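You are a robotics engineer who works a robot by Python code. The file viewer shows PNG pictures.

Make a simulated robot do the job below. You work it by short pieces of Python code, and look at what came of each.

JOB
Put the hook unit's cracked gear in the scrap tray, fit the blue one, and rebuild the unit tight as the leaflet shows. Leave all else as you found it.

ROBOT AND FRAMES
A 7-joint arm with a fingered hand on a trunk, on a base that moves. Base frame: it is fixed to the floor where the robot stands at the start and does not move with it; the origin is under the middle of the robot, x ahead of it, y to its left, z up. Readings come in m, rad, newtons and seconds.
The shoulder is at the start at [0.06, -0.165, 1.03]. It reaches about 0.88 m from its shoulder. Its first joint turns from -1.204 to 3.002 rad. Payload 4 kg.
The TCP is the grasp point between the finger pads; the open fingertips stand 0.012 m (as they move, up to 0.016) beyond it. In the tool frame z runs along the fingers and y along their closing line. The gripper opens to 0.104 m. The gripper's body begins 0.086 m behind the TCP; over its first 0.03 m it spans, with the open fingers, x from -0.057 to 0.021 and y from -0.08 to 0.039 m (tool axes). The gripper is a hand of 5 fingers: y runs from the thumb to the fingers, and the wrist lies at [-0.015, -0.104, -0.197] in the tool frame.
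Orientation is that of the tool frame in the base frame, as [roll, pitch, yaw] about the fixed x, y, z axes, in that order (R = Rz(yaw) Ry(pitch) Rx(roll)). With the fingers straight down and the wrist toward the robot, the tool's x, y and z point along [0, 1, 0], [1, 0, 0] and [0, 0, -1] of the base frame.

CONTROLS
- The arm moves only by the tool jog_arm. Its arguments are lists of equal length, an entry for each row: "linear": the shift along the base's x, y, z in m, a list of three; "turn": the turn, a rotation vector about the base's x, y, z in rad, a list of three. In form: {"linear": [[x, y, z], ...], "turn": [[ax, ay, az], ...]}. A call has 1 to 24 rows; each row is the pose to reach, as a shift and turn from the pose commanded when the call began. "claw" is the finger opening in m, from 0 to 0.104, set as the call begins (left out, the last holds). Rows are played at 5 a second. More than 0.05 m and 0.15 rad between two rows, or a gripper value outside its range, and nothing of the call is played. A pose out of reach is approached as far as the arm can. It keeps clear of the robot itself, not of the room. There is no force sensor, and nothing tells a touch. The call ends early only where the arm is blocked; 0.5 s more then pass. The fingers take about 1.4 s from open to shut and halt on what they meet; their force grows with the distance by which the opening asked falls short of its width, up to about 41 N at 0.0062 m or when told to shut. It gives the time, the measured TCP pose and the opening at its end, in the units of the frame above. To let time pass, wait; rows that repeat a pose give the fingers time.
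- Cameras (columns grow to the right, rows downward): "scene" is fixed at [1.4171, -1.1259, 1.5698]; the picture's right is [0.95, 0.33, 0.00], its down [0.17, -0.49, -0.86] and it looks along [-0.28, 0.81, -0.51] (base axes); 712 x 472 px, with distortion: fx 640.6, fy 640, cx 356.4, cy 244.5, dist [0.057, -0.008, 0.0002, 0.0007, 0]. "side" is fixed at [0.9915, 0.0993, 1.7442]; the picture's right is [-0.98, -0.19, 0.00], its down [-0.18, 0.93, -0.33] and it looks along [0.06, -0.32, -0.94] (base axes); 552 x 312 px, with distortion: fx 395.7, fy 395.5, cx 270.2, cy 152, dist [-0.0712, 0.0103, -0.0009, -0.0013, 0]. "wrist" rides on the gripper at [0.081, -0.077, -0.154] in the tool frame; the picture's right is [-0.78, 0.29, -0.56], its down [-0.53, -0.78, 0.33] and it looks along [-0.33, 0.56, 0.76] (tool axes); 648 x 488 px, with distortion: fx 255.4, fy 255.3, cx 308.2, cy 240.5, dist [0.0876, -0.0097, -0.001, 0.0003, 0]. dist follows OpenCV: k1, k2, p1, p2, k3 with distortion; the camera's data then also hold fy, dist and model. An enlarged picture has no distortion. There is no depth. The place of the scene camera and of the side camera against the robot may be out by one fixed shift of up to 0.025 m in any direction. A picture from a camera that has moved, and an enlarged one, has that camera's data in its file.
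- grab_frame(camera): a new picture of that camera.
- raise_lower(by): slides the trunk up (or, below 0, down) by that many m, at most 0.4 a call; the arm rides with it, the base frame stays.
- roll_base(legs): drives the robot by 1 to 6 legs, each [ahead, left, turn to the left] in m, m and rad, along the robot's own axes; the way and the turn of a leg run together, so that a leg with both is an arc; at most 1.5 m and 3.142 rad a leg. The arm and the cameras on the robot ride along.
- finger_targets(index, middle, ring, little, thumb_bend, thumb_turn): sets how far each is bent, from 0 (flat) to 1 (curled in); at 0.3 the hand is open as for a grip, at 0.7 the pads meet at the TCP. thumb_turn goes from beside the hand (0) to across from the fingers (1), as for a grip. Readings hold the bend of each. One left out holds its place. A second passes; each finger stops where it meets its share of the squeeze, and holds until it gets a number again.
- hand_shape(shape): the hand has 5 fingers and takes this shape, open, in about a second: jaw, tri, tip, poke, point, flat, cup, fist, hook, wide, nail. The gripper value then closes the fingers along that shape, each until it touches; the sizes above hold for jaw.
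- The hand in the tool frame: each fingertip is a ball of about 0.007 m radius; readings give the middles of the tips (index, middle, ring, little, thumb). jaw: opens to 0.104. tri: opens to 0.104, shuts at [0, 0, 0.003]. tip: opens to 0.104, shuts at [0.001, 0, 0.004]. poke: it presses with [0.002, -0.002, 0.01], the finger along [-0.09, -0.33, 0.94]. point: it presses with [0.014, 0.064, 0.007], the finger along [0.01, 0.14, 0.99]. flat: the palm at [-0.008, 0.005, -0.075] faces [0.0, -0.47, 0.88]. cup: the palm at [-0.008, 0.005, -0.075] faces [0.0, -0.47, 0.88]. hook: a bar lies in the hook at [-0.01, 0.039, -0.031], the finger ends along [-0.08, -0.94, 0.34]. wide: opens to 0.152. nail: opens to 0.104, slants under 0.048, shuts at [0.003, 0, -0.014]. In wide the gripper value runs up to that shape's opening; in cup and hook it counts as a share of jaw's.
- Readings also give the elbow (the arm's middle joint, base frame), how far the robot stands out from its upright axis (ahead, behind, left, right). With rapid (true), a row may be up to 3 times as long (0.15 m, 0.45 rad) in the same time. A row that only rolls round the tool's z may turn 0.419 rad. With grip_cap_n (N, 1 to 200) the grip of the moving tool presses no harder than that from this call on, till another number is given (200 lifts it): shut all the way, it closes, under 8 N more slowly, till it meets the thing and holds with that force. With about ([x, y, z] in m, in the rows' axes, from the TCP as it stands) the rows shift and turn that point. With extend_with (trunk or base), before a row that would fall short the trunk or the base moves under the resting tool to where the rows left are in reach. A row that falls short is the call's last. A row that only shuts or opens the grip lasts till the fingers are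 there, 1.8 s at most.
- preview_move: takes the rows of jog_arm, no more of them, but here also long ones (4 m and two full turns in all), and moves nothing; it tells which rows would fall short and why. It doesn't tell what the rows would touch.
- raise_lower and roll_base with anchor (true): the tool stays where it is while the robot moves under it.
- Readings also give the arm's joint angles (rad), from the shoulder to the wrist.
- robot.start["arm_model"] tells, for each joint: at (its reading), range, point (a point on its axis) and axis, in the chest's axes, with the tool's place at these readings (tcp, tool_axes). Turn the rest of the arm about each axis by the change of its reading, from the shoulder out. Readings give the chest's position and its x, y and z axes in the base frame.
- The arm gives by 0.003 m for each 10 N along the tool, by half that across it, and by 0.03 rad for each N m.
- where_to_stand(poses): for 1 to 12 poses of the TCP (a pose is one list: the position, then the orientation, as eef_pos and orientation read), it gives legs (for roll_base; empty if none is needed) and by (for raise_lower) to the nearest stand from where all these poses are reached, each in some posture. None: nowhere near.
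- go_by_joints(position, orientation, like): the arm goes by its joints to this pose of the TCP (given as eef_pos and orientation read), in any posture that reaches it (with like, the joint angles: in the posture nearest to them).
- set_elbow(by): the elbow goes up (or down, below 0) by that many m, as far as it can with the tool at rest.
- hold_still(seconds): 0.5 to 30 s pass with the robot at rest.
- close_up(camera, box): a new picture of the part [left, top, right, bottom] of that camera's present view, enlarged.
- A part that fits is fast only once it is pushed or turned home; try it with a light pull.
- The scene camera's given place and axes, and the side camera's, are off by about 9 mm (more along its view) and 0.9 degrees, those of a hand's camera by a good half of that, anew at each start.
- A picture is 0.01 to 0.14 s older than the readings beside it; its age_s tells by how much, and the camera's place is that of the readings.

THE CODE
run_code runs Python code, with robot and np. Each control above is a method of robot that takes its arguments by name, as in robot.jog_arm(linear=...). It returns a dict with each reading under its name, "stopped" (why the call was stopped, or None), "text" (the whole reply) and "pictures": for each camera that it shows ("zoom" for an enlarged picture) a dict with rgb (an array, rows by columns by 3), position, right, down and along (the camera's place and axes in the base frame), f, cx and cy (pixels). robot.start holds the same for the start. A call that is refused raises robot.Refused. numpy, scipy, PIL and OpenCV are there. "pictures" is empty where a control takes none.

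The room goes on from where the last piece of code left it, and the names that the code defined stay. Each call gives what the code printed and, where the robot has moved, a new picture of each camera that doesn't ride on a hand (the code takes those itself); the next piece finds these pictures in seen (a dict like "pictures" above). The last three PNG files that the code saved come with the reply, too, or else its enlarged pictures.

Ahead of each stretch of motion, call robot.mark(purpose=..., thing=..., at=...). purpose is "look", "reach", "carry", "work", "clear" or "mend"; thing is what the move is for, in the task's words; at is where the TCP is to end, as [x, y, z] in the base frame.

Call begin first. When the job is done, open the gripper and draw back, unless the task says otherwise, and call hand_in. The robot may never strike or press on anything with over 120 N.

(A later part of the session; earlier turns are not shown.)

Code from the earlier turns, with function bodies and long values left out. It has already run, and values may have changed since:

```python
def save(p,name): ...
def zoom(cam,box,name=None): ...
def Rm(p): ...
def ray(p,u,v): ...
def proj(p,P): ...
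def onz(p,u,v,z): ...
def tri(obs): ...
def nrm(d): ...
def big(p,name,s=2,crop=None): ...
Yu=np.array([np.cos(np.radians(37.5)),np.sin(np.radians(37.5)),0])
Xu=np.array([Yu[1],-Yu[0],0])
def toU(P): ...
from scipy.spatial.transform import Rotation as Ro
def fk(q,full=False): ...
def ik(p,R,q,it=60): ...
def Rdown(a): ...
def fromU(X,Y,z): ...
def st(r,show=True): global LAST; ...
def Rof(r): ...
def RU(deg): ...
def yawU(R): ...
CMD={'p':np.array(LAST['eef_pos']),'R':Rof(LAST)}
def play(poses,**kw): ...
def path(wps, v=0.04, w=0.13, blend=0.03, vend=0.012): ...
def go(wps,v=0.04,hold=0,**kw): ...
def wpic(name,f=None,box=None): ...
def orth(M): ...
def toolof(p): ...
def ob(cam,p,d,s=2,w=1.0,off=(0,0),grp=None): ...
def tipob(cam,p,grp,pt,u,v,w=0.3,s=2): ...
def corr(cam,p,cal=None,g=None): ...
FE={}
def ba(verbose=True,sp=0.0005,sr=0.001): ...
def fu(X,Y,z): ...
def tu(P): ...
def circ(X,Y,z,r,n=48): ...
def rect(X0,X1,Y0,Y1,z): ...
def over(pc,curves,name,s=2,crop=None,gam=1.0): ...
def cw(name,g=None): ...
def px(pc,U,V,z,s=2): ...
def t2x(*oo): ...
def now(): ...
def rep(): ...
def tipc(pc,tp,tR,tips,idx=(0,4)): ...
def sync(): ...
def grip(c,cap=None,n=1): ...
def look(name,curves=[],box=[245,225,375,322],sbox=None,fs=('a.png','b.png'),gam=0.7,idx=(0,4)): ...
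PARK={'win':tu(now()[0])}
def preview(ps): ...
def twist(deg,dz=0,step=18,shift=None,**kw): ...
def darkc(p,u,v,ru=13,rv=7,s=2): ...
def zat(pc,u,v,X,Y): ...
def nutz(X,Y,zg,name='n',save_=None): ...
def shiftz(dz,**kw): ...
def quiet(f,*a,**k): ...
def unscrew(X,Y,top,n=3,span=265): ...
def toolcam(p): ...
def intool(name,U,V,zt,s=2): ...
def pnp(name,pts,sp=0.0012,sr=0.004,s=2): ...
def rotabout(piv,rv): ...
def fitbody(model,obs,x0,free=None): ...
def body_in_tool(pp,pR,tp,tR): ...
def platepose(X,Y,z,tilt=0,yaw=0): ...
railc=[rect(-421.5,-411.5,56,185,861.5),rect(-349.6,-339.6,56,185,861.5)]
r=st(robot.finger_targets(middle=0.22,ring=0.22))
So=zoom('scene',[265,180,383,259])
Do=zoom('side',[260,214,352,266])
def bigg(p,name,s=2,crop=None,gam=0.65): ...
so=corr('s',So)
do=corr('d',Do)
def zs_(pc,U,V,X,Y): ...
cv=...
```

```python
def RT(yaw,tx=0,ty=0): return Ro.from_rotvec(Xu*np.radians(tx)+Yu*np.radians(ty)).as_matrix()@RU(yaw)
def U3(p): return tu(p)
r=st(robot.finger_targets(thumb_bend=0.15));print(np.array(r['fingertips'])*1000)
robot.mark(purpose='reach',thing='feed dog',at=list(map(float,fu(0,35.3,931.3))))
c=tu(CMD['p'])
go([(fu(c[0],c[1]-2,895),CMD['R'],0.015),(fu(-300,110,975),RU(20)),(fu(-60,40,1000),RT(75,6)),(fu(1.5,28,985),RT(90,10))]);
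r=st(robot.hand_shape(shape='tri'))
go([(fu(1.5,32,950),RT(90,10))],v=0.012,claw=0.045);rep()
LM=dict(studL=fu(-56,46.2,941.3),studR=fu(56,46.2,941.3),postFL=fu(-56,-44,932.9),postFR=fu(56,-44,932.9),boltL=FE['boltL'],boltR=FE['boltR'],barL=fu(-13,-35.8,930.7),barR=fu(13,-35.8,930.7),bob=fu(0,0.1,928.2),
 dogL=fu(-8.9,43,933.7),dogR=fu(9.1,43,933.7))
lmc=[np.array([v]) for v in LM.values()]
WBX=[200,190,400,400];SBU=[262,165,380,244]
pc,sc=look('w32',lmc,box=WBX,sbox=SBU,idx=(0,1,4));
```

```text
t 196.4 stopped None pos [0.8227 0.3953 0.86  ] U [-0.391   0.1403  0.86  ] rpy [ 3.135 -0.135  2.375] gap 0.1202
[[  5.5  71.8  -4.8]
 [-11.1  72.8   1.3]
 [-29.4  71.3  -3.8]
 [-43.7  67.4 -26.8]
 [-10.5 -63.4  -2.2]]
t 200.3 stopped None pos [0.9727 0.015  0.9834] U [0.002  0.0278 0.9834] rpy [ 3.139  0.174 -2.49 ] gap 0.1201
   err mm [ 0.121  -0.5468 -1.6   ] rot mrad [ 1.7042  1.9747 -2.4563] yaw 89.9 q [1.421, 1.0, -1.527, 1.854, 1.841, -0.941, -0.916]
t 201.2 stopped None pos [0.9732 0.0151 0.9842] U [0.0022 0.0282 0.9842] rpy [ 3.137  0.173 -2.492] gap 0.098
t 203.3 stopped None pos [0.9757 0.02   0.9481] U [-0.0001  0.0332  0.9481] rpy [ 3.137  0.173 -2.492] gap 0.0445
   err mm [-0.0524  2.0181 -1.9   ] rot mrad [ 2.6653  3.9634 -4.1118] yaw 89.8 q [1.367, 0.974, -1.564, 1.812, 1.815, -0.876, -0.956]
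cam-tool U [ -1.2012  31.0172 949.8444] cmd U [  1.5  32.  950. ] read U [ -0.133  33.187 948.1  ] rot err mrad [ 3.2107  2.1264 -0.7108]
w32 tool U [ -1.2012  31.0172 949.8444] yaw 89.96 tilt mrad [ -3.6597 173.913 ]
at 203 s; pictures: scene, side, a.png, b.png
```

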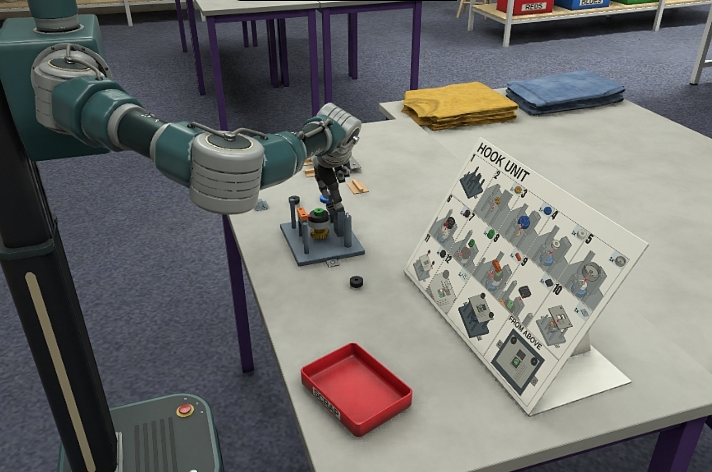

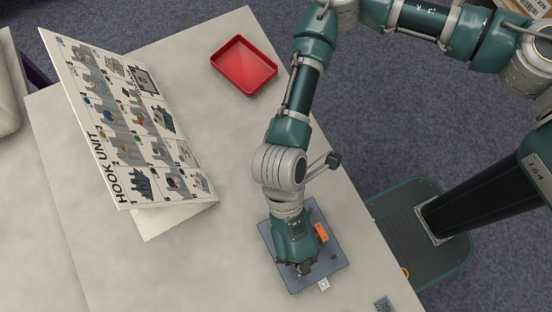

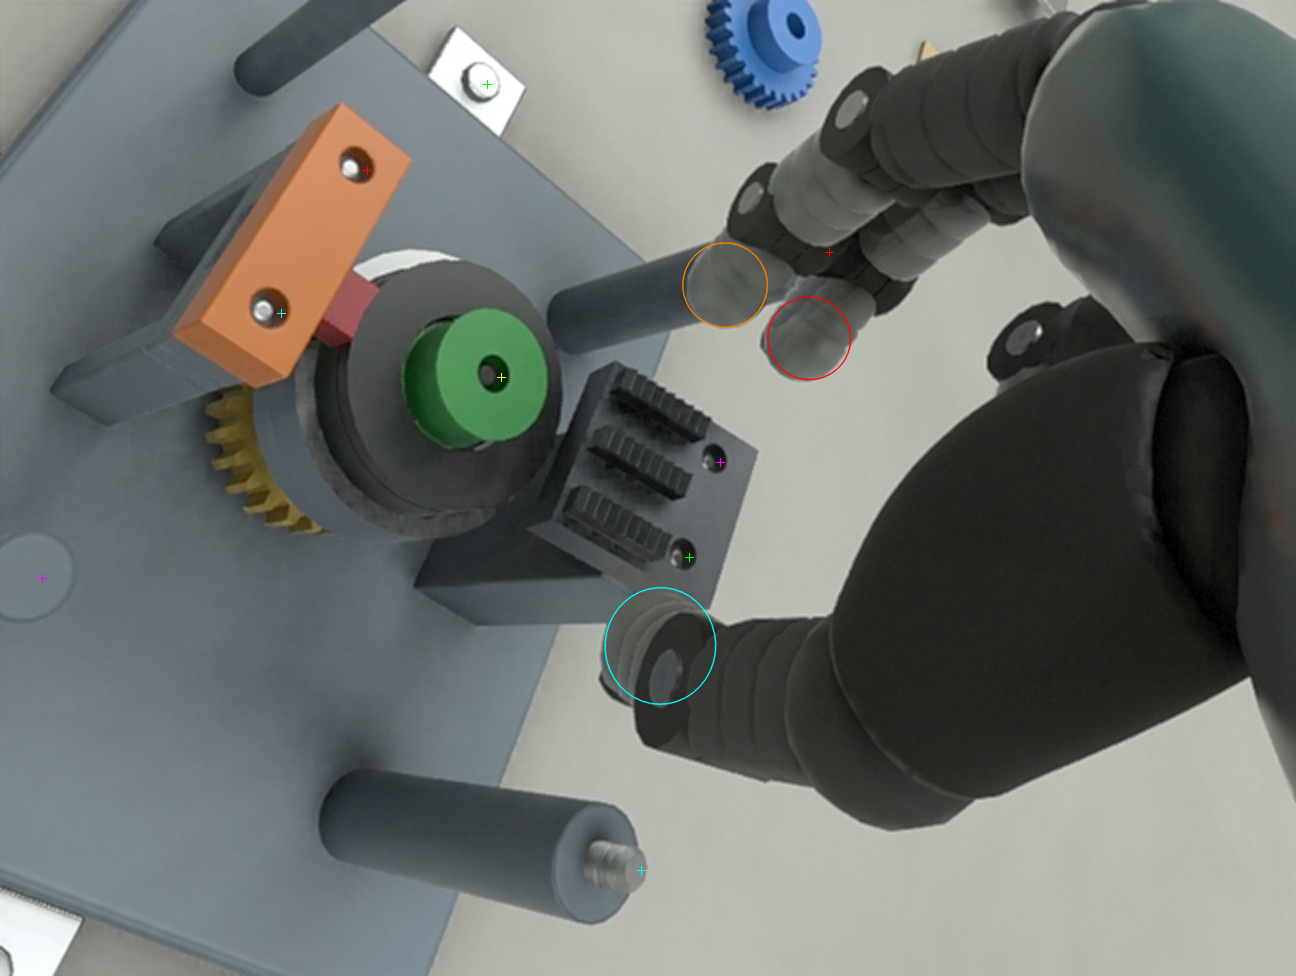

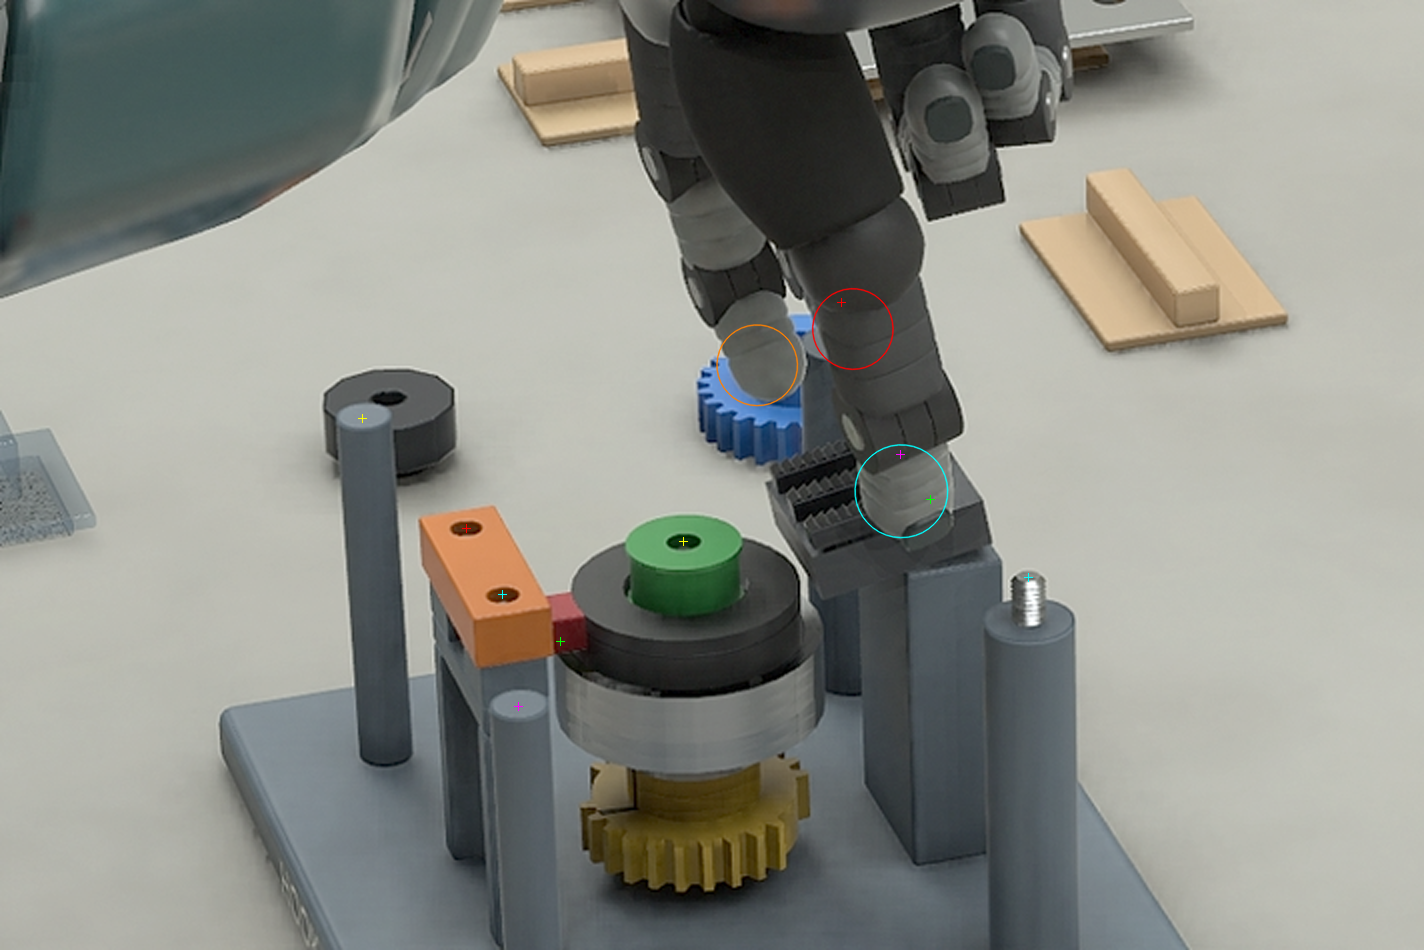

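```python
def P_(name,**d): return pnp(name,[(LM[k],*v) for k,v in d.items()],sr=0.003)
tp,tR,pc=P_('w32',boltL=(481,81),barL=(357,165),barR=(269,308),bob=(494,374),dogL=(714,459),dogR=(681,554),studR=(633,868),postFR=(29,577))
OFF=tp-CMD['p']
def at(X,Y,z): return fu(X,Y,z)-OFF
go([(at(0,35.3,931.3),RT(90,10))],v=0.008)
grip(0.0,cap=10)
pc,sc=look('w33',lmc,box=WBX,sbox=SBU,idx=(0,1,4));
```

```text
pnp w32 tool U [ -1.4497  32.5238 949.9846] yaw 89.85 tilt [ -4.2 174.2] vs cmd [-2.9497  0.5238 -0.0154] res [ 0.  -0.3  0.   0.6  0.6  0.4 -0.5 -0.1 -0.3 -0.1  0.5  0.   0.   0.2 -0.3 -0.7]
t 204.3 stopped None pos [0.9778 0.0203 0.9296] U [0.0009 0.035  0.9296] rpy [ 3.137  0.175 -2.489] gap 0.0445
   err mm [-1.0374  1.7782 -1.7154] rot mrad [ 3.8747  2.379  -1.1073] yaw 89.9 q [1.33, 0.96, -1.567, 1.782, 1.806, -0.853, -0.986]
t 205.7 stopped None pos [0.9783 0.02   0.9299] U [0.0014 0.0352 0.9299] rpy [ 3.137  0.175 -2.489] gap 0.027
   err mm [-0.5374  1.4782 -1.4154] rot mrad [ 3.8747  2.379  -1.1073] yaw 89.9 q [1.33, 0.962, -1.567, 1.782, 1.808, -0.853, -0.988]
   tips [  8.7  20.5   3.9  -8.6  20.8   4.  -25.1  -6.9 -57.8 -35.9  -8.5 -64.    0.6 -19.9   3.5]
w33 tool U [  0.8387  34.2898 931.5146] yaw 89.95 tilt mrad [ -4.6056 174.7645]
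at 206 s; pictures: scene, side, a.png, b.png
```

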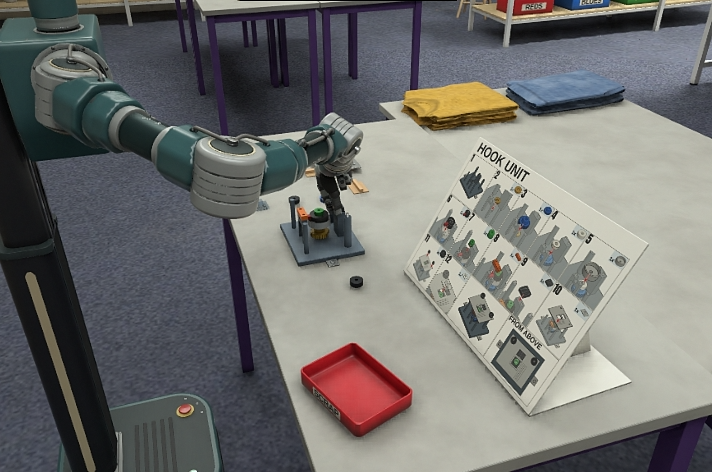

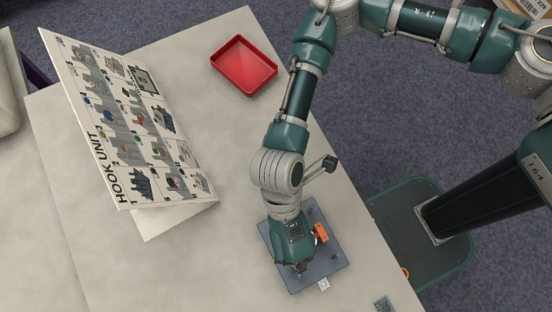

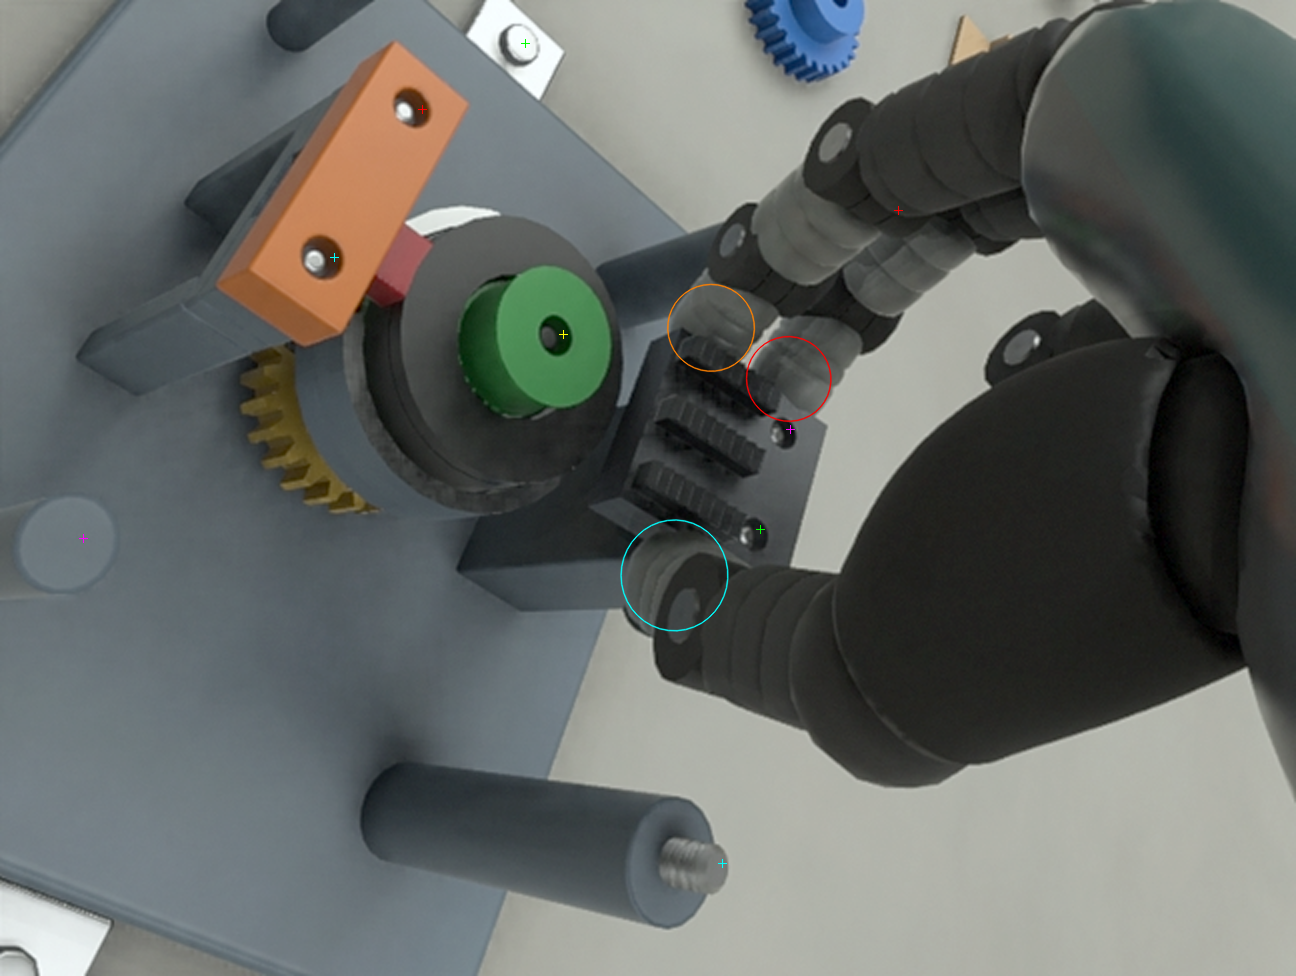

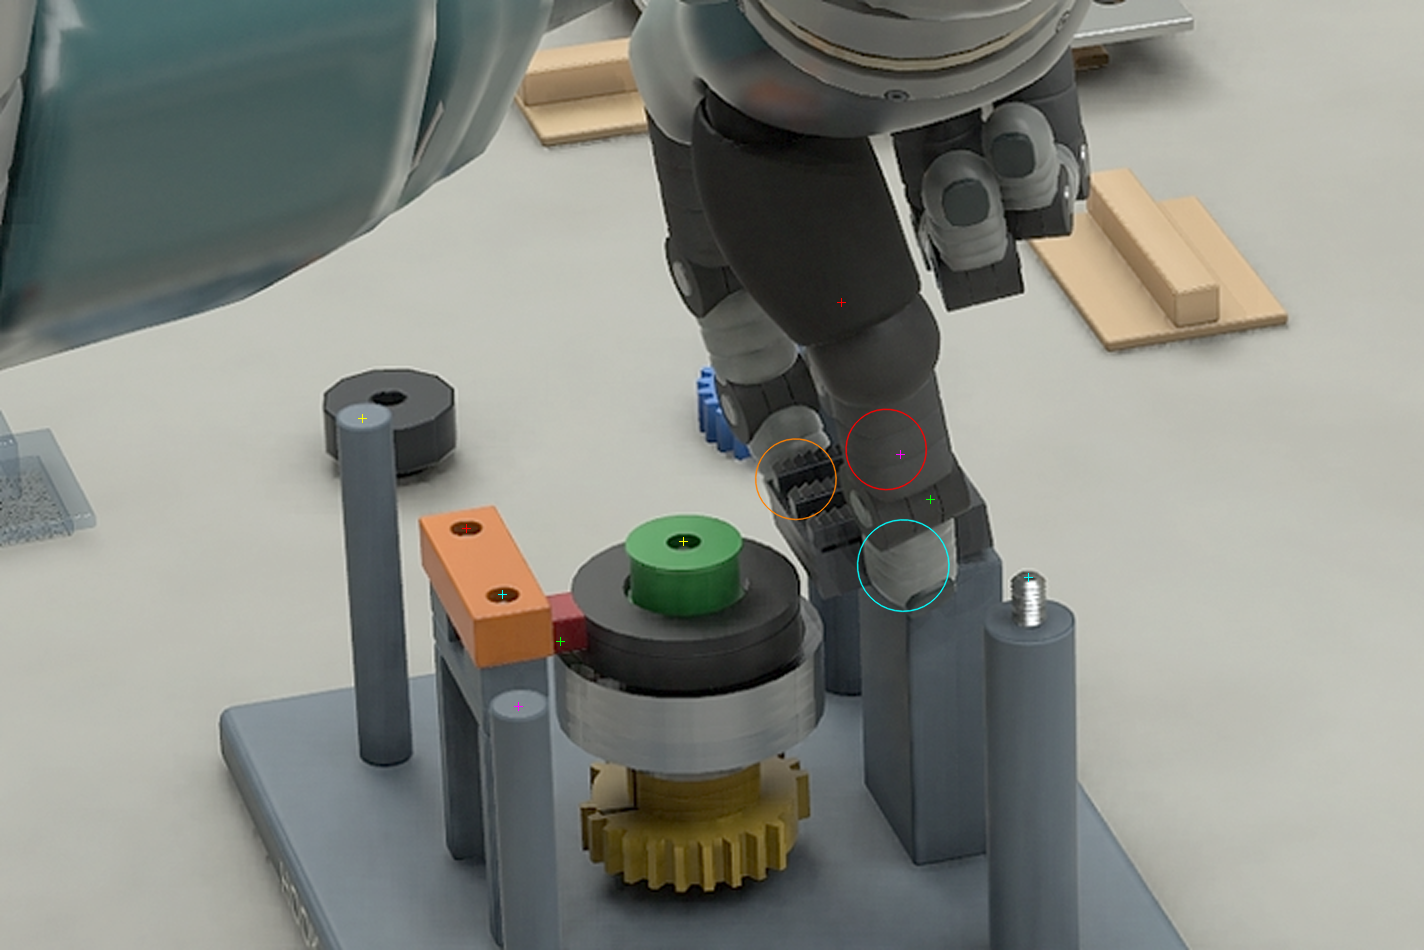

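```python
tp,tR,pc=P_('w33',boltL=(519,44),barL=(412,107),barR=(322,257),bob=(556,335),studR=(714,868),postFR=(66,544))
robot.mark(purpose='carry',thing='feed dog',at=list(map(float,fu(-233.5,160,870))))
p1,R1_=rotabout(fu(0,44,925),-Xu*np.radians(10));print(tu(p1))
OFFr=np.array([0,0,0.])+(-1.5*Xu-0.3*Yu)/1000
go([((CMD['p']+p1)/2+[0,0,0.002],RT(90,5),0.004),(p1+[0,0,0.008],RU(90),0.004),(p1+[0,0,0.03],RU(90),0.015),(fu(-30,60,980),RU(75)),(fu(-190,145,940),RU(15)),(fu(-233.5,160,900)-OFFr,RU(0)),(fu(-233.5,160,878)-OFFr,RU(0),0.012)]);rep()
r3c=[rect(-250.3,-190.3,155.3,165,862.2),rect(-250.1,-190.6,140.7,180,852.6)]
pc,sc=look('w34',r3c,box=[220,210,380,330],idx=(0,1,4));
```

```text
pnp w33 tool U [ -0.1997  35.5569 931.3136] yaw 89.89 tilt [ -5.6 174.4] vs cmd [-3.1494  0.7807 -0.0018] res [ 0.1 -0.8 -0.1  0.6  0.3  0.5 -0.6  0.2  0.4  0.3  0.  -0.8]
[  2.9497  36.013  932.8212]
t 213.1 stopped None pos [0.9365 0.2822 0.8783] U [-0.232   0.1617  0.8783] rpy [3.141 0.003 2.222] gap 0.0258
   err mm [1.1061 0.866  0.3   ] rot mrad [-2.0231 -2.2931 -3.2939] yaw -0.2 q [1.351, 0.066, -1.737, 1.21, 0.763, -1.141, 1.398]
cam-tool U [-233.304   160.2293  877.3113] cmd U [-232.   160.3  878. ] read U [-232.0137  161.7048  878.3   ] rot err mrad [-0.6319 -1.8072 -1.7505]
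w34 tool U [-233.304   160.2293  877.3113] yaw -0.1 tilt mrad [1.6024 1.0476]
at 213 s; pictures: scene, side, a.png, b.png
```

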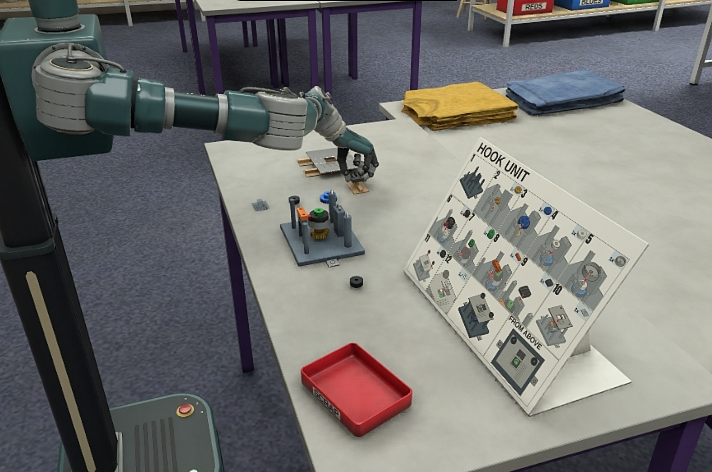

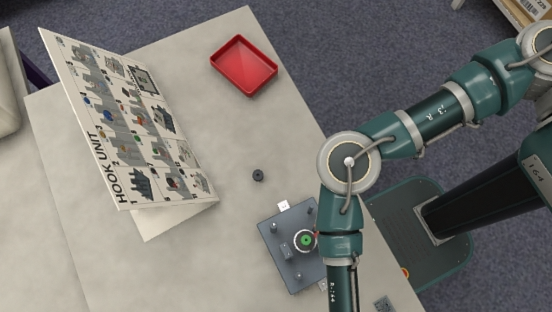

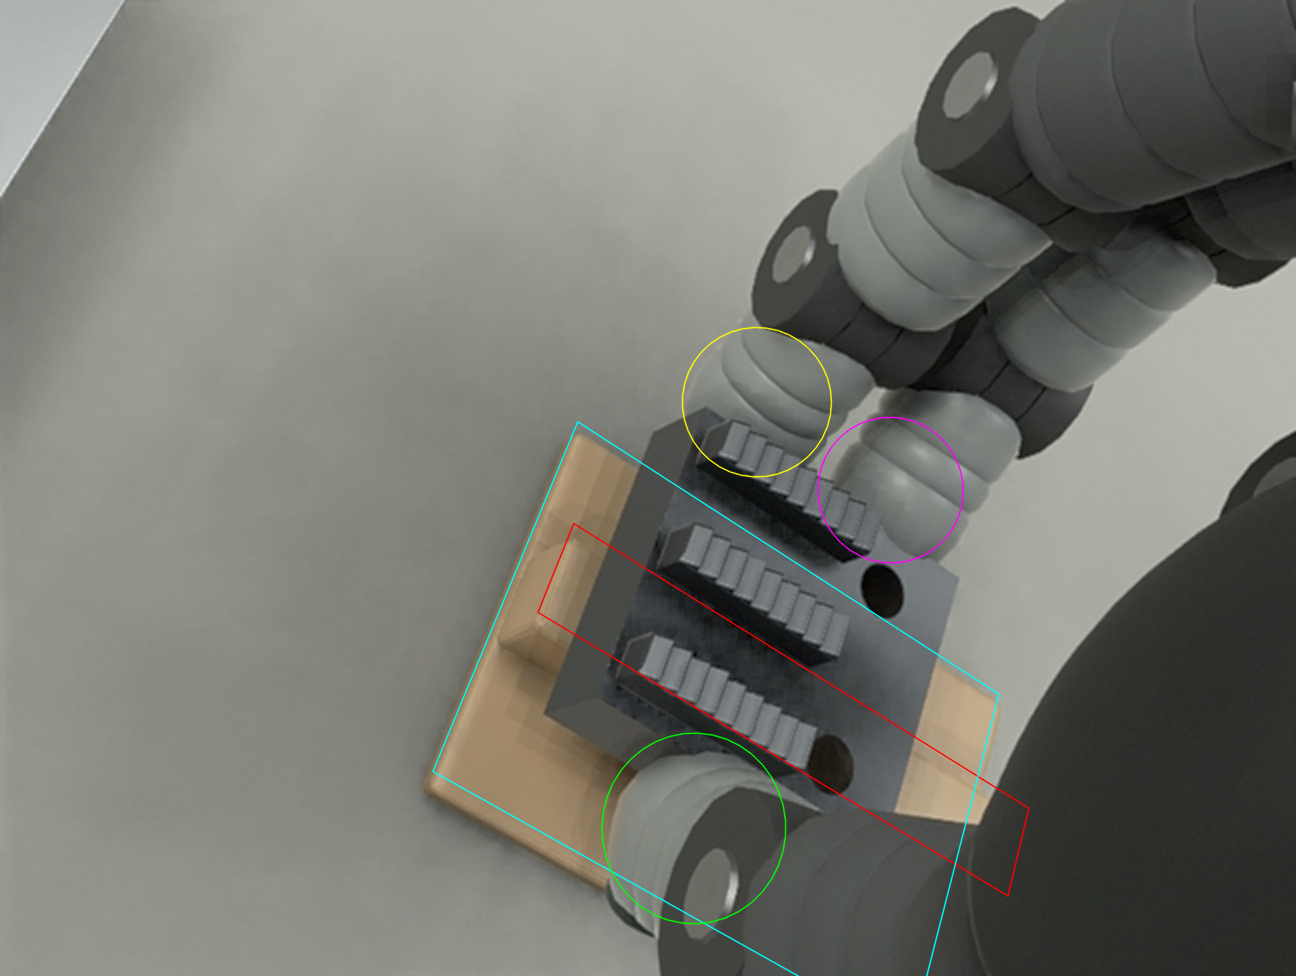

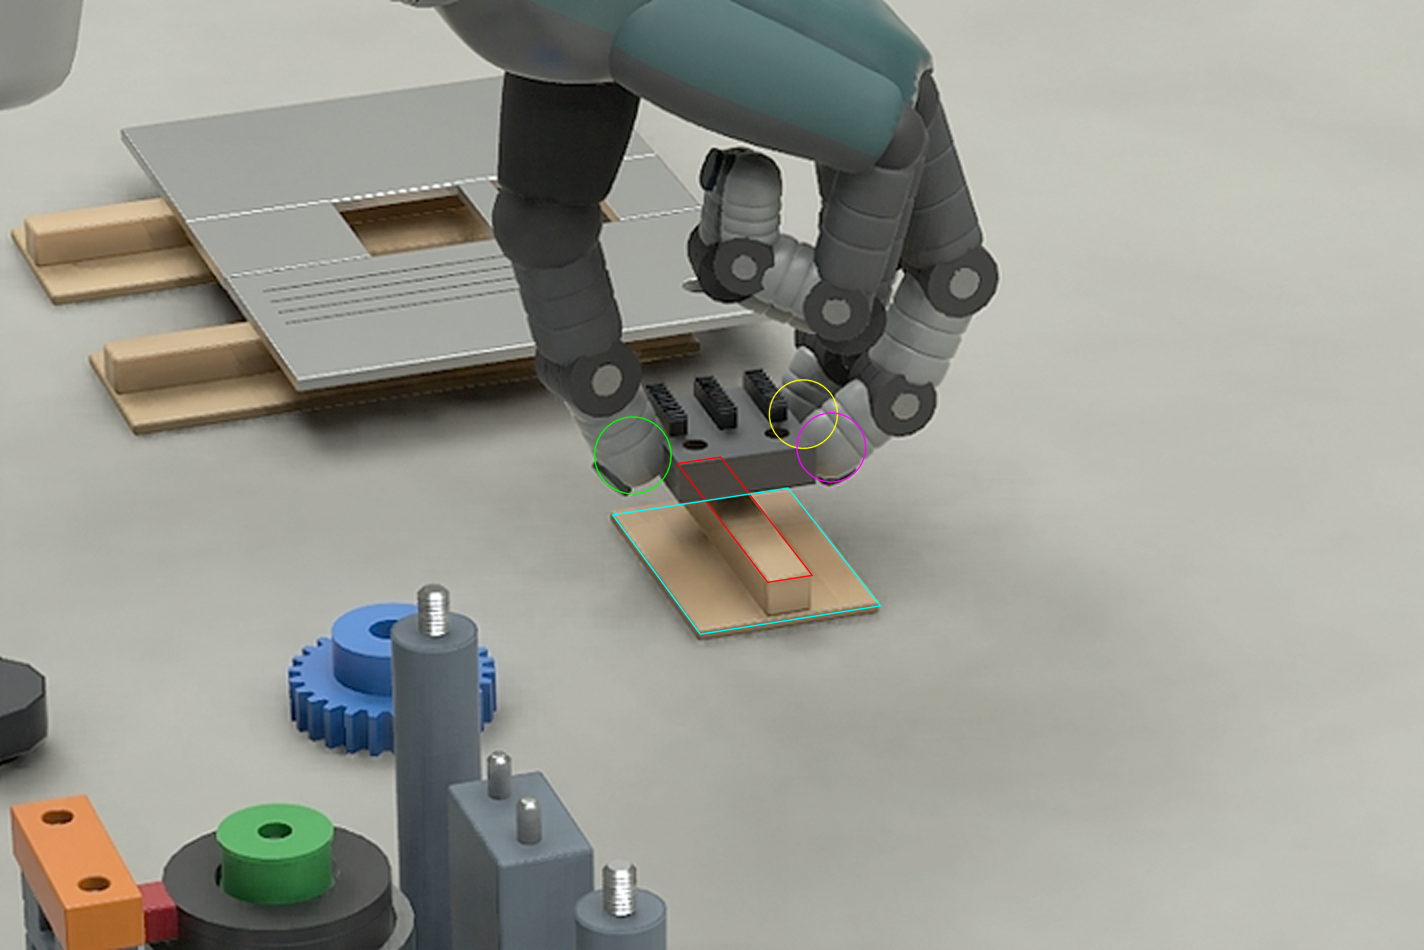

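```python
LM.update(r3fl=FE['r3fl'],r3bl=FE['r3bl'],r3br=FE['r3br'],r3fr=FE['r3fr'])
tp,tR,pc=P_('w34',r3fl=(424,788),r3bl=(575,434),r3br=(1003,708))
DOG=dict(FL=(-15,-16,0),FR=(15,-16,0),BL=(-15,16,0),BR=(15,16,0),hL=(-9,8,0),hR=(9,8,0),bFL=(-15,-16,-8),bFR=(15,-16,-8),bBL=(-15,16,-8),bBR=(15,16,-8))
pp,pR=fitbody(DOG,[(pc,dict(FL=(706,408),BL=(958,578),FR=(612,692),hL=(882,590),hR=(831,764),bFR=(545,712),bFL=(652,434))),(sc,dict(BR=(678,470),BL=(815,451),hR=(695,445),hL=(777,433),bBR=(680,503),bBL=(816,484)))],[-233,160,878,0,0,-1.57])
print('normal',pR[:,2],body_in_tool(pp,pR,tp,tR)[0])
print('pins',zs_(sc,499,755,-9,44),zs_(sc,529,800,9,44),'block',zs_(sc,499,866,15,36.5))
```

```text
pnp w34 tool U [-232.7438  162.4229  875.8285] yaw 0.06 tilt [-1.7 -0.1] vs cmd [-0.7438  2.1229 -2.1715] res [ 0.9  0.6  0.  -0.7 -1.1 -0.1]
body pos [-233.1653  160.619   878.0678] rot deg [ -4.0728  -0.3268 -89.9998] rms 1.58 max 4.0
normal [0.0416 0.0488 0.9979] [ 0.4271 -1.8036 -2.2384]
pins [ -8.9492  44.1749 930.8678] [  9.0644  44.2183 930.8188] block [ 15.0433  36.6494 922.0162]
at 213 s; pictures: none, as the robot has not moved
```

```python
c=tu(CMD['p'])
go([(fu(c[0],c[1]-0.5,c[2]-8.2),RU(0))],v=0.004)
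PARK['dog']=tu(CMD['p'])
robot.mark(purpose='clear',thing='feed dog',at=list(map(float,fu(-233,160,900))))
grip(0.044)
pc,sc=look('w35',r3c,box=[220,210,380,330],idx=(0,1,4));
```

```text
t 213.9 stopped None pos [0.9339 0.2828 0.87  ] U [-0.2341  0.16    0.87  ] rpy [3.141 0.004 2.222] gap 0.0259
   err mm [-1.0972  1.7704  0.2   ] rot mrad [-2.8174 -2.9006 -3.2936] yaw -0.2 q [1.339, 0.061, -1.738, 1.196, 0.752, -1.131, 1.4]
t 215.4 stopped None pos [0.9357 0.2835 0.8699] U [-0.2335  0.1619  0.8699] rpy [-3.141  0.004  2.222] gap 0.0445
   err mm [0.7028 2.4704 0.1   ] rot mrad [-3.5374 -1.959  -3.296 ] yaw -0.2 q [1.337, 0.061, -1.74, 1.194, 0.75, -1.129, 1.4]
   tips [  9.1  28.6   5.1  -9.5  29.    3.9 -25.1  -6.5 -57.3 -37.   -8.1 -62.4  -0.6 -30.1   2.6]
w35 tool U [-232.31    160.2357  868.617 ] yaw -0.02 tilt mrad [2.2512 0.4406]
at 215 s; pictures: scene, side, a.png, b.png
```

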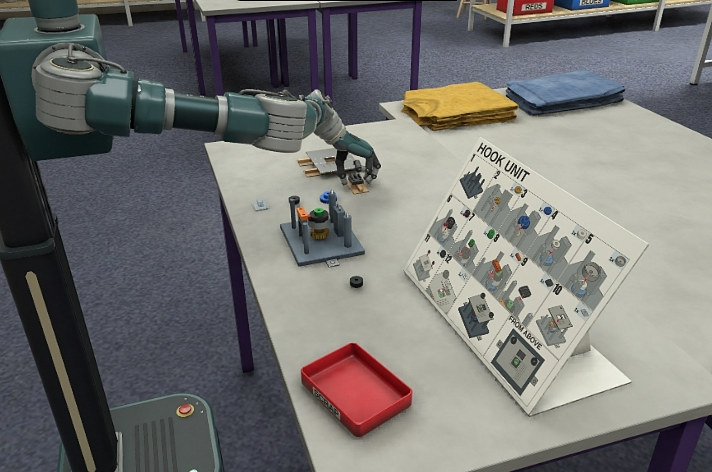

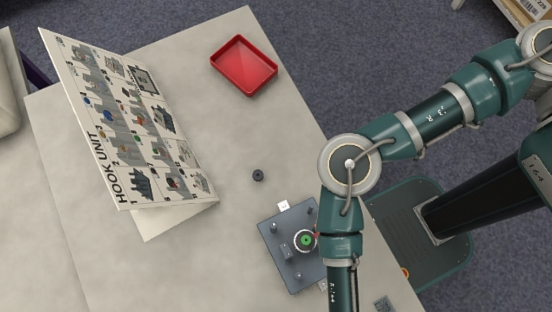

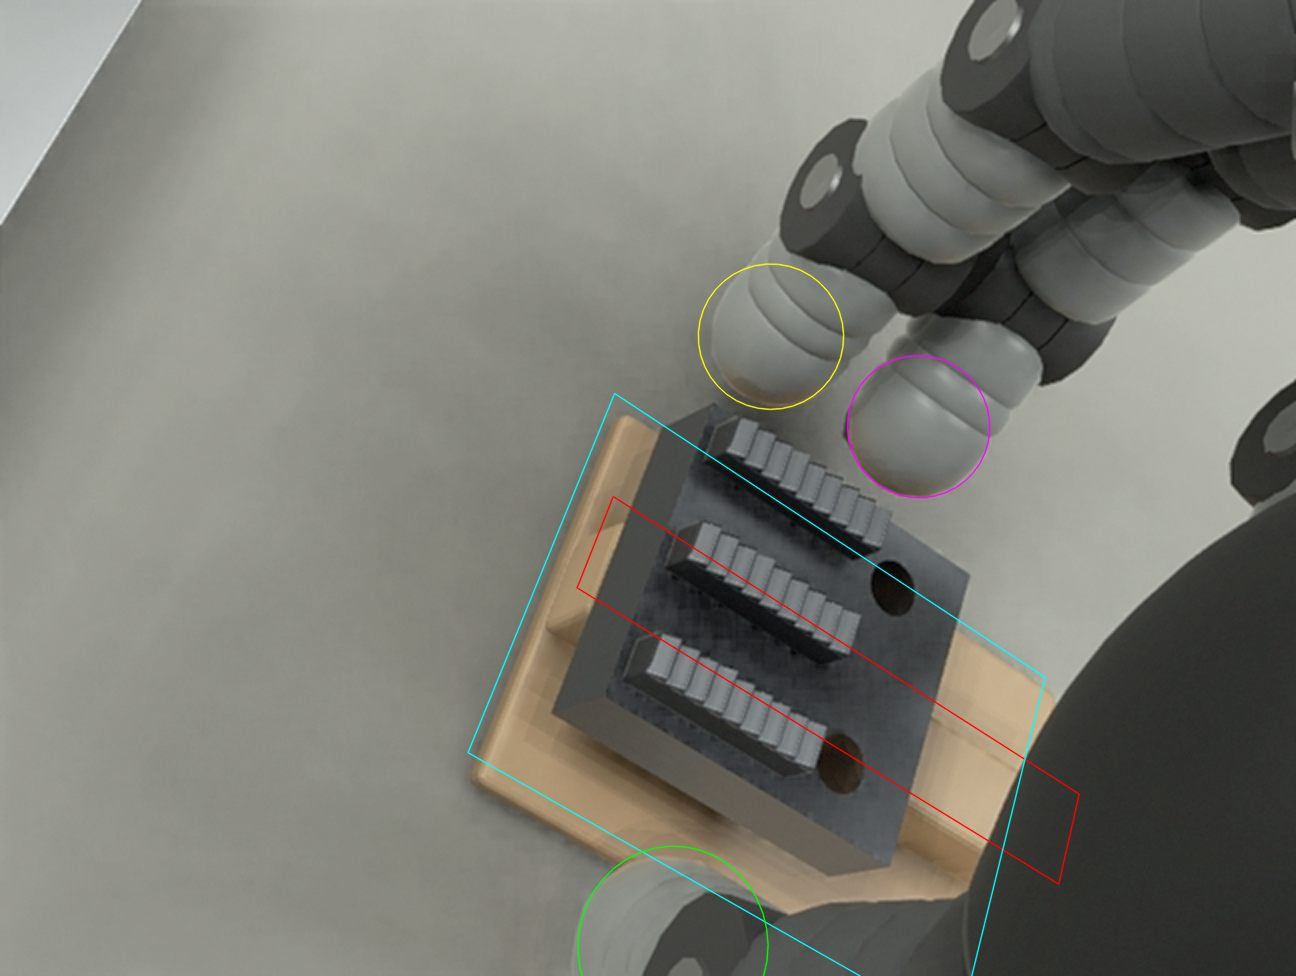

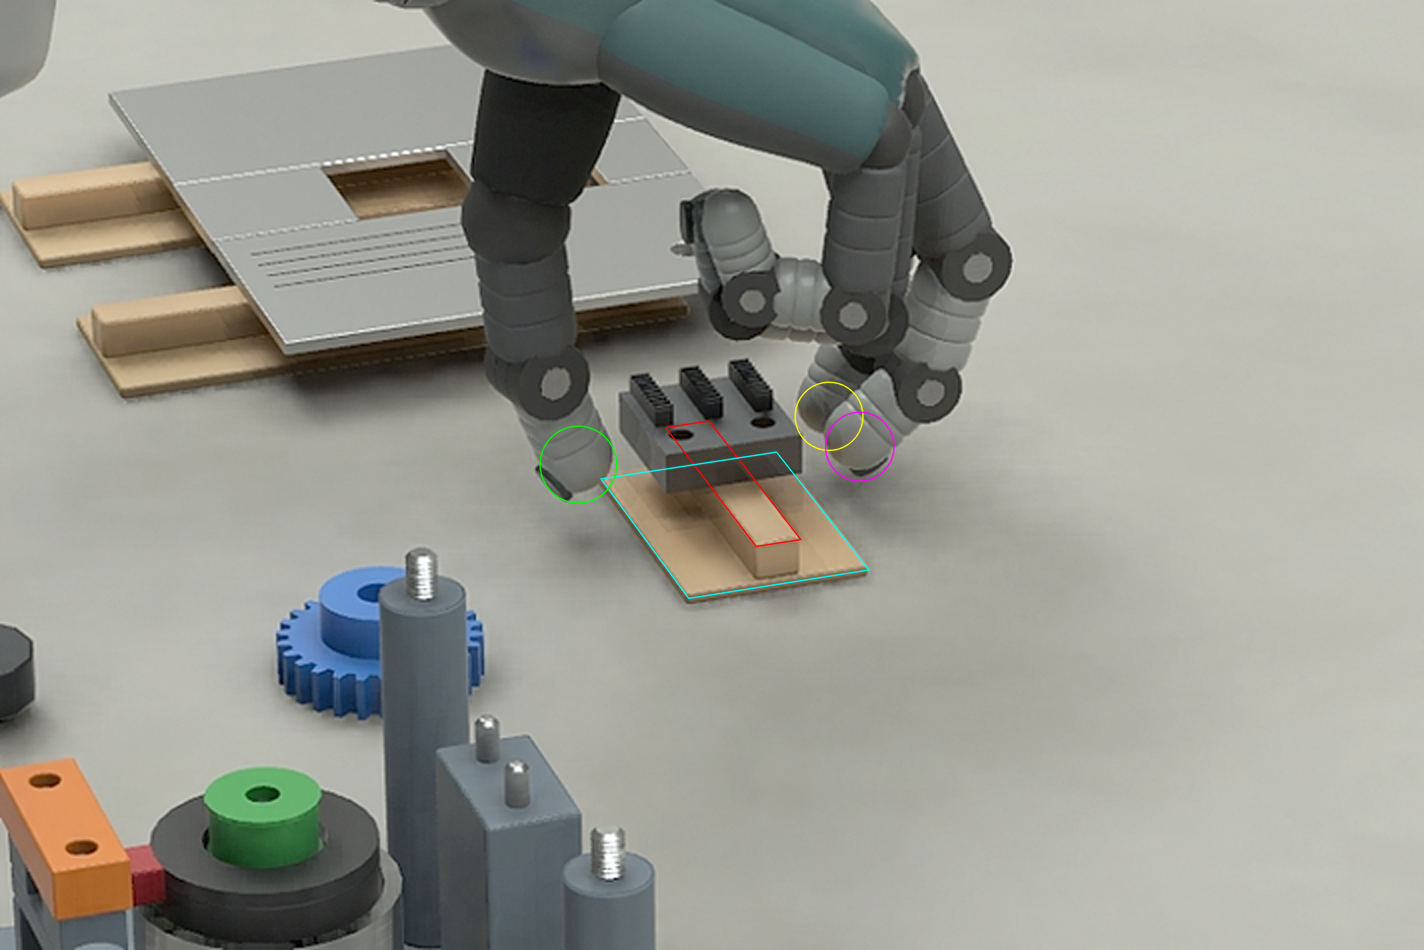

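```python
robot.mark(purpose='reach',thing='orange bar',at=list(map(float,fu(0,-35.8,930.3))))
c=tu(CMD['p'])
go([(fu(c[0],c[1],900),RU(0),0.02),(fu(-170,110,975),RU(25)),(fu(-20,-25,990),RU(82)),(at(0,-35.8,980),RU(90))]);
r=st(robot.hand_shape(shape='tip'))
go([(at(0,-35.8,946),RU(90))],v=0.012,claw=0.052);rep()
LM.update(pinL=fu(-9,44.1,930.6),pinR=fu(9,44.1,930.6));del LM['dogL'],LM['dogR']
lmc=[np.array([v]) for v in LM.values()]
WBX=[190,170,410,410]
pc,sc=look('w36',lmc,box=WBX,sbox=SBU);
```

```text
t 219.1 stopped None pos [ 0.92   -0.0224  0.9794] U [-0.0004 -0.0368  0.9794] rpy [ 3.137  0.005 -2.49 ] gap 0.0445
   err mm [-2.43    2.3612 -0.6154] rot mrad [ 6.6857 -1.1807 -2.8943] yaw 89.8 q [1.482, 1.058, -1.634, 1.965, 1.937, -0.97, -0.833]
t 220.0 stopped None pos [ 0.9202 -0.0222  0.9792] U [-0.0004 -0.0365  0.9792] rpy [ 3.139  0.002 -2.491] gap 0.1027
t 221.4 stopped None pos [ 0.9214 -0.0229  0.9446] U [ 0.0008 -0.036   0.9446] rpy [ 3.139  0.002 -2.491] gap 0.0547
   err mm [-1.03    1.8612 -1.4154] rot mrad [ 3.2744 -0.0148 -3.9032] yaw 89.8 q [1.412, 1.045, -1.653, 1.943, 1.895, -0.916, -0.866]
cam-tool U [ -0.4936 -38.5043 945.9022] cmd U [  2.9497 -36.3238 946.0154] read U [  0.8461 -36.008  944.6   ] rot err mrad [ 4.3557 -1.0581 -1.4209]
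w36 tool U [ -0.4936 -38.5043 945.9022] yaw 89.92 tilt mrad [-2.809  3.493]
at 221 s; pictures: scene, side, a.png, b.png
```

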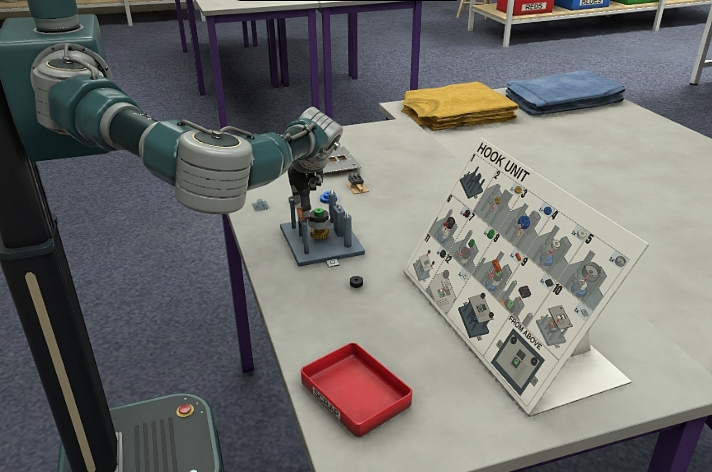

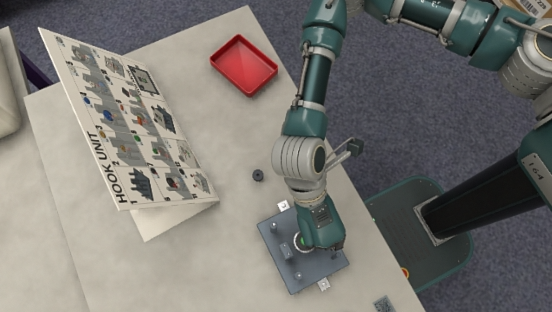

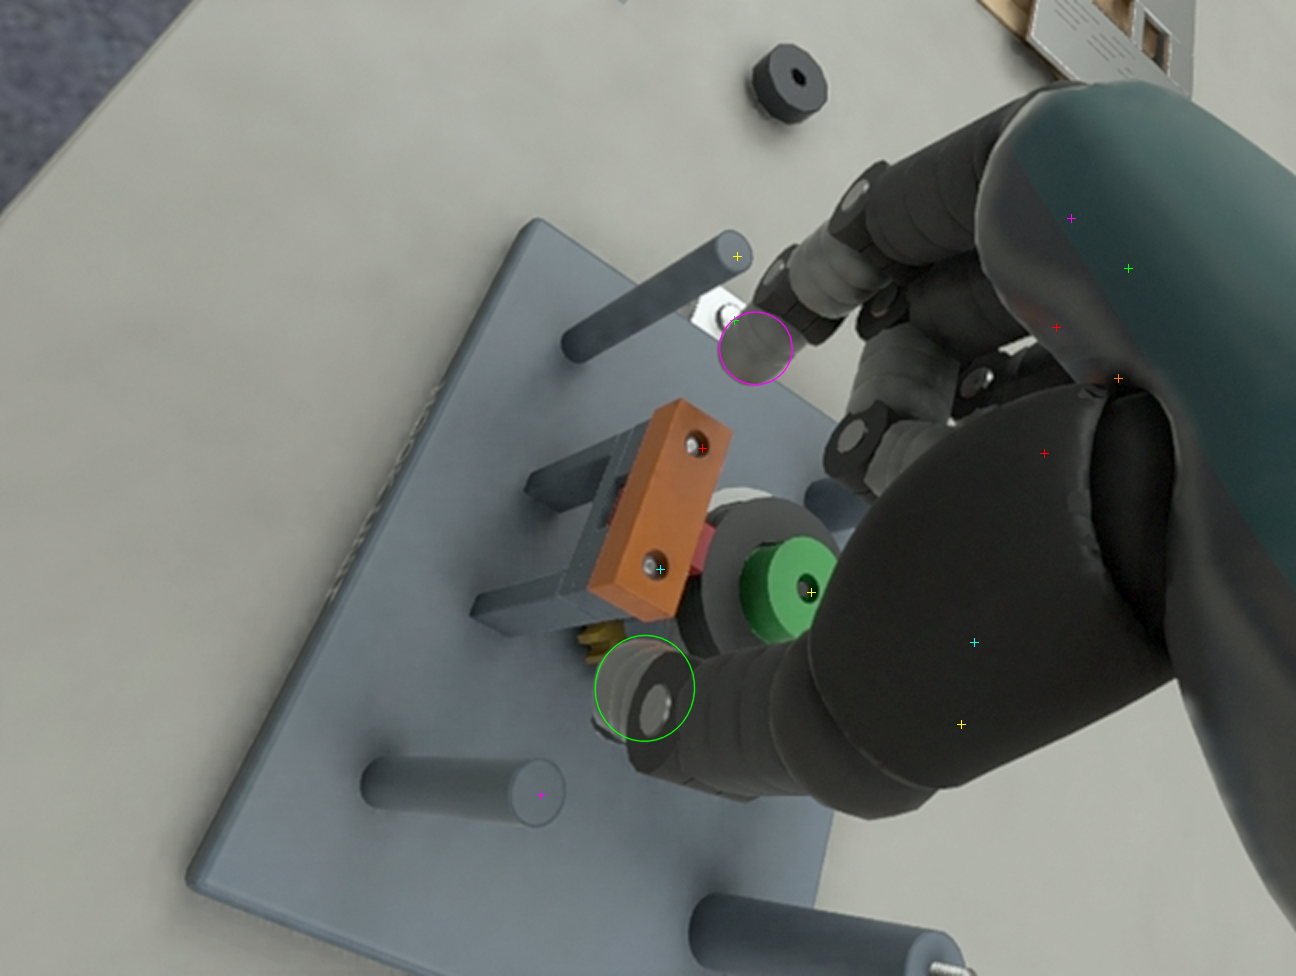

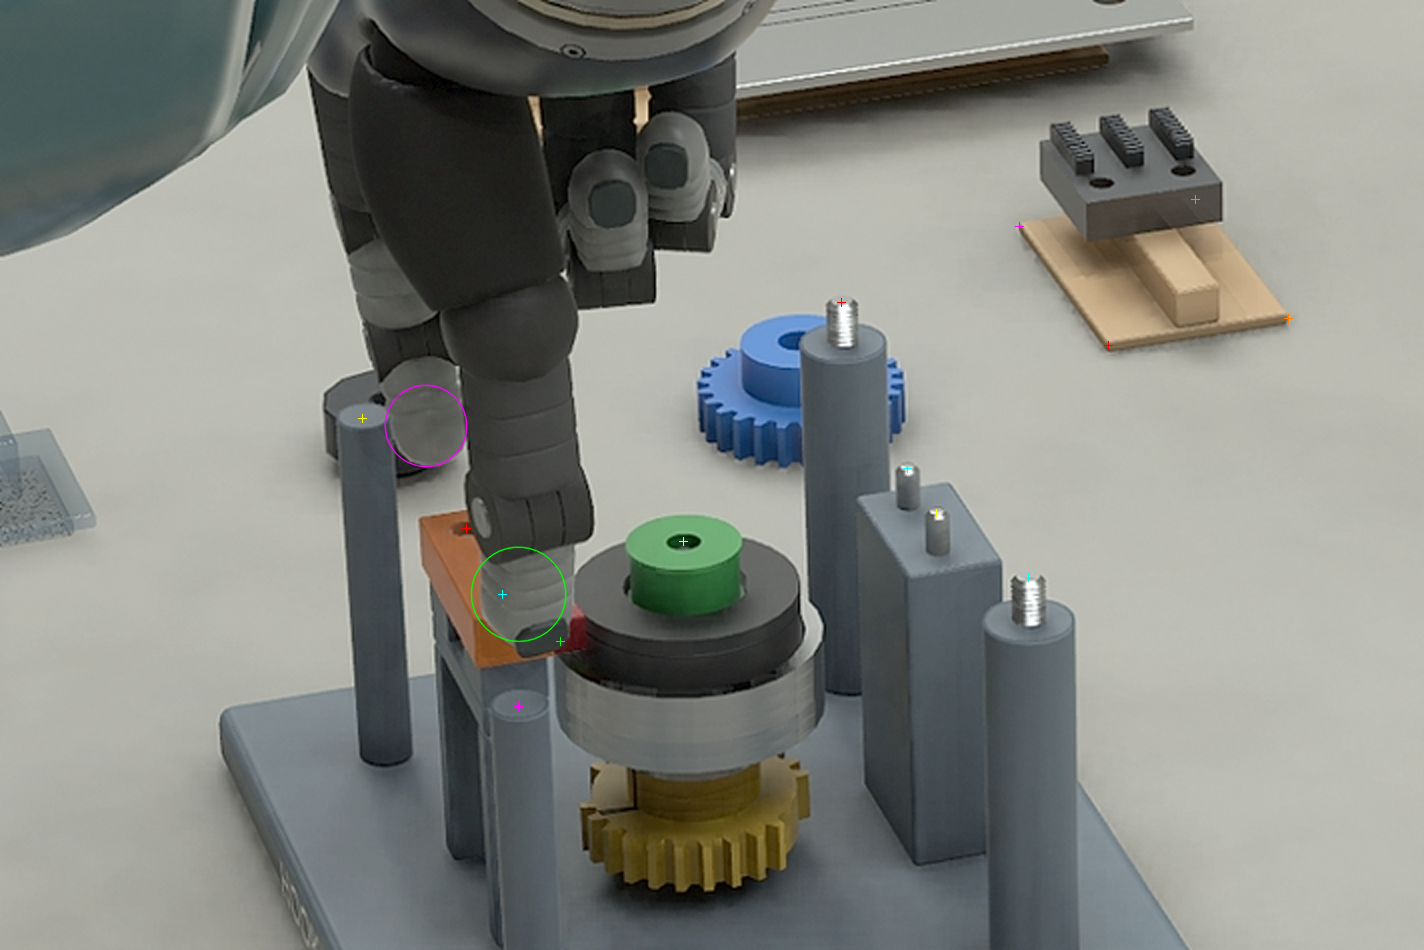

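```python
tp,tR,pc=P_('w36',postFL=(732,252),postFR=(537,792),barL=(696,444),barR=(655,565),bob=(808,588))
OFF=tp-CMD['p']
go([(at(0,-35.8,930.4),RU(90))],v=0.008)
grip(0.0,cap=8)
pc,sc=look('w37',lmc,box=[215,210,395,400],sbox=SBU);
```

```text
pnp w36 tool U [ -0.3151 -37.3492 945.9922] yaw 89.79 tilt [-3.6  3.1] vs cmd [-3.2648 -1.0253 -0.0232] res [ 0.2  0.1 -0.4 -0.2  0.6  0.   0.3  0.1 -0.5  0.1]
t 222.4 stopped None pos [ 0.9225 -0.023   0.9299] U [ 0.0016 -0.0352  0.9299] rpy [ 3.139  0.002 -2.491] gap 0.0509
   err mm [-1.3508  1.0681 -0.5232] rot mrad [ 3.2744 -0.0148 -3.9032] yaw 89.8 q [1.403, 1.033, -1.689, 1.922, 1.895, -0.881, -0.894]
t 223.9 stopped None pos [ 0.9233 -0.0215  0.93  ] U [ 0.0009 -0.0336  0.93  ] rpy [ 3.139  0.002 -2.491] gap 0.0351
   err mm [-0.5508  2.5681 -0.4232] rot mrad [ 3.2744 -0.0148 -3.9032] yaw 89.8 q [1.401, 1.031, -1.689, 1.92, 1.894, -0.88, -0.895]
   tips [  0.1  23.8   4.1  -9.2  -3.1 -53.  -25.3  -6.9 -61.3 -35.9  -8.2 -66.5   0.1 -25.7   2.6]
w37 tool U [ -0.2901 -37.2157 929.624 ] yaw 89.83 tilt mrad [-6.12    1.8216]
at 224 s; pictures: scene, side, a.png, b.png
```

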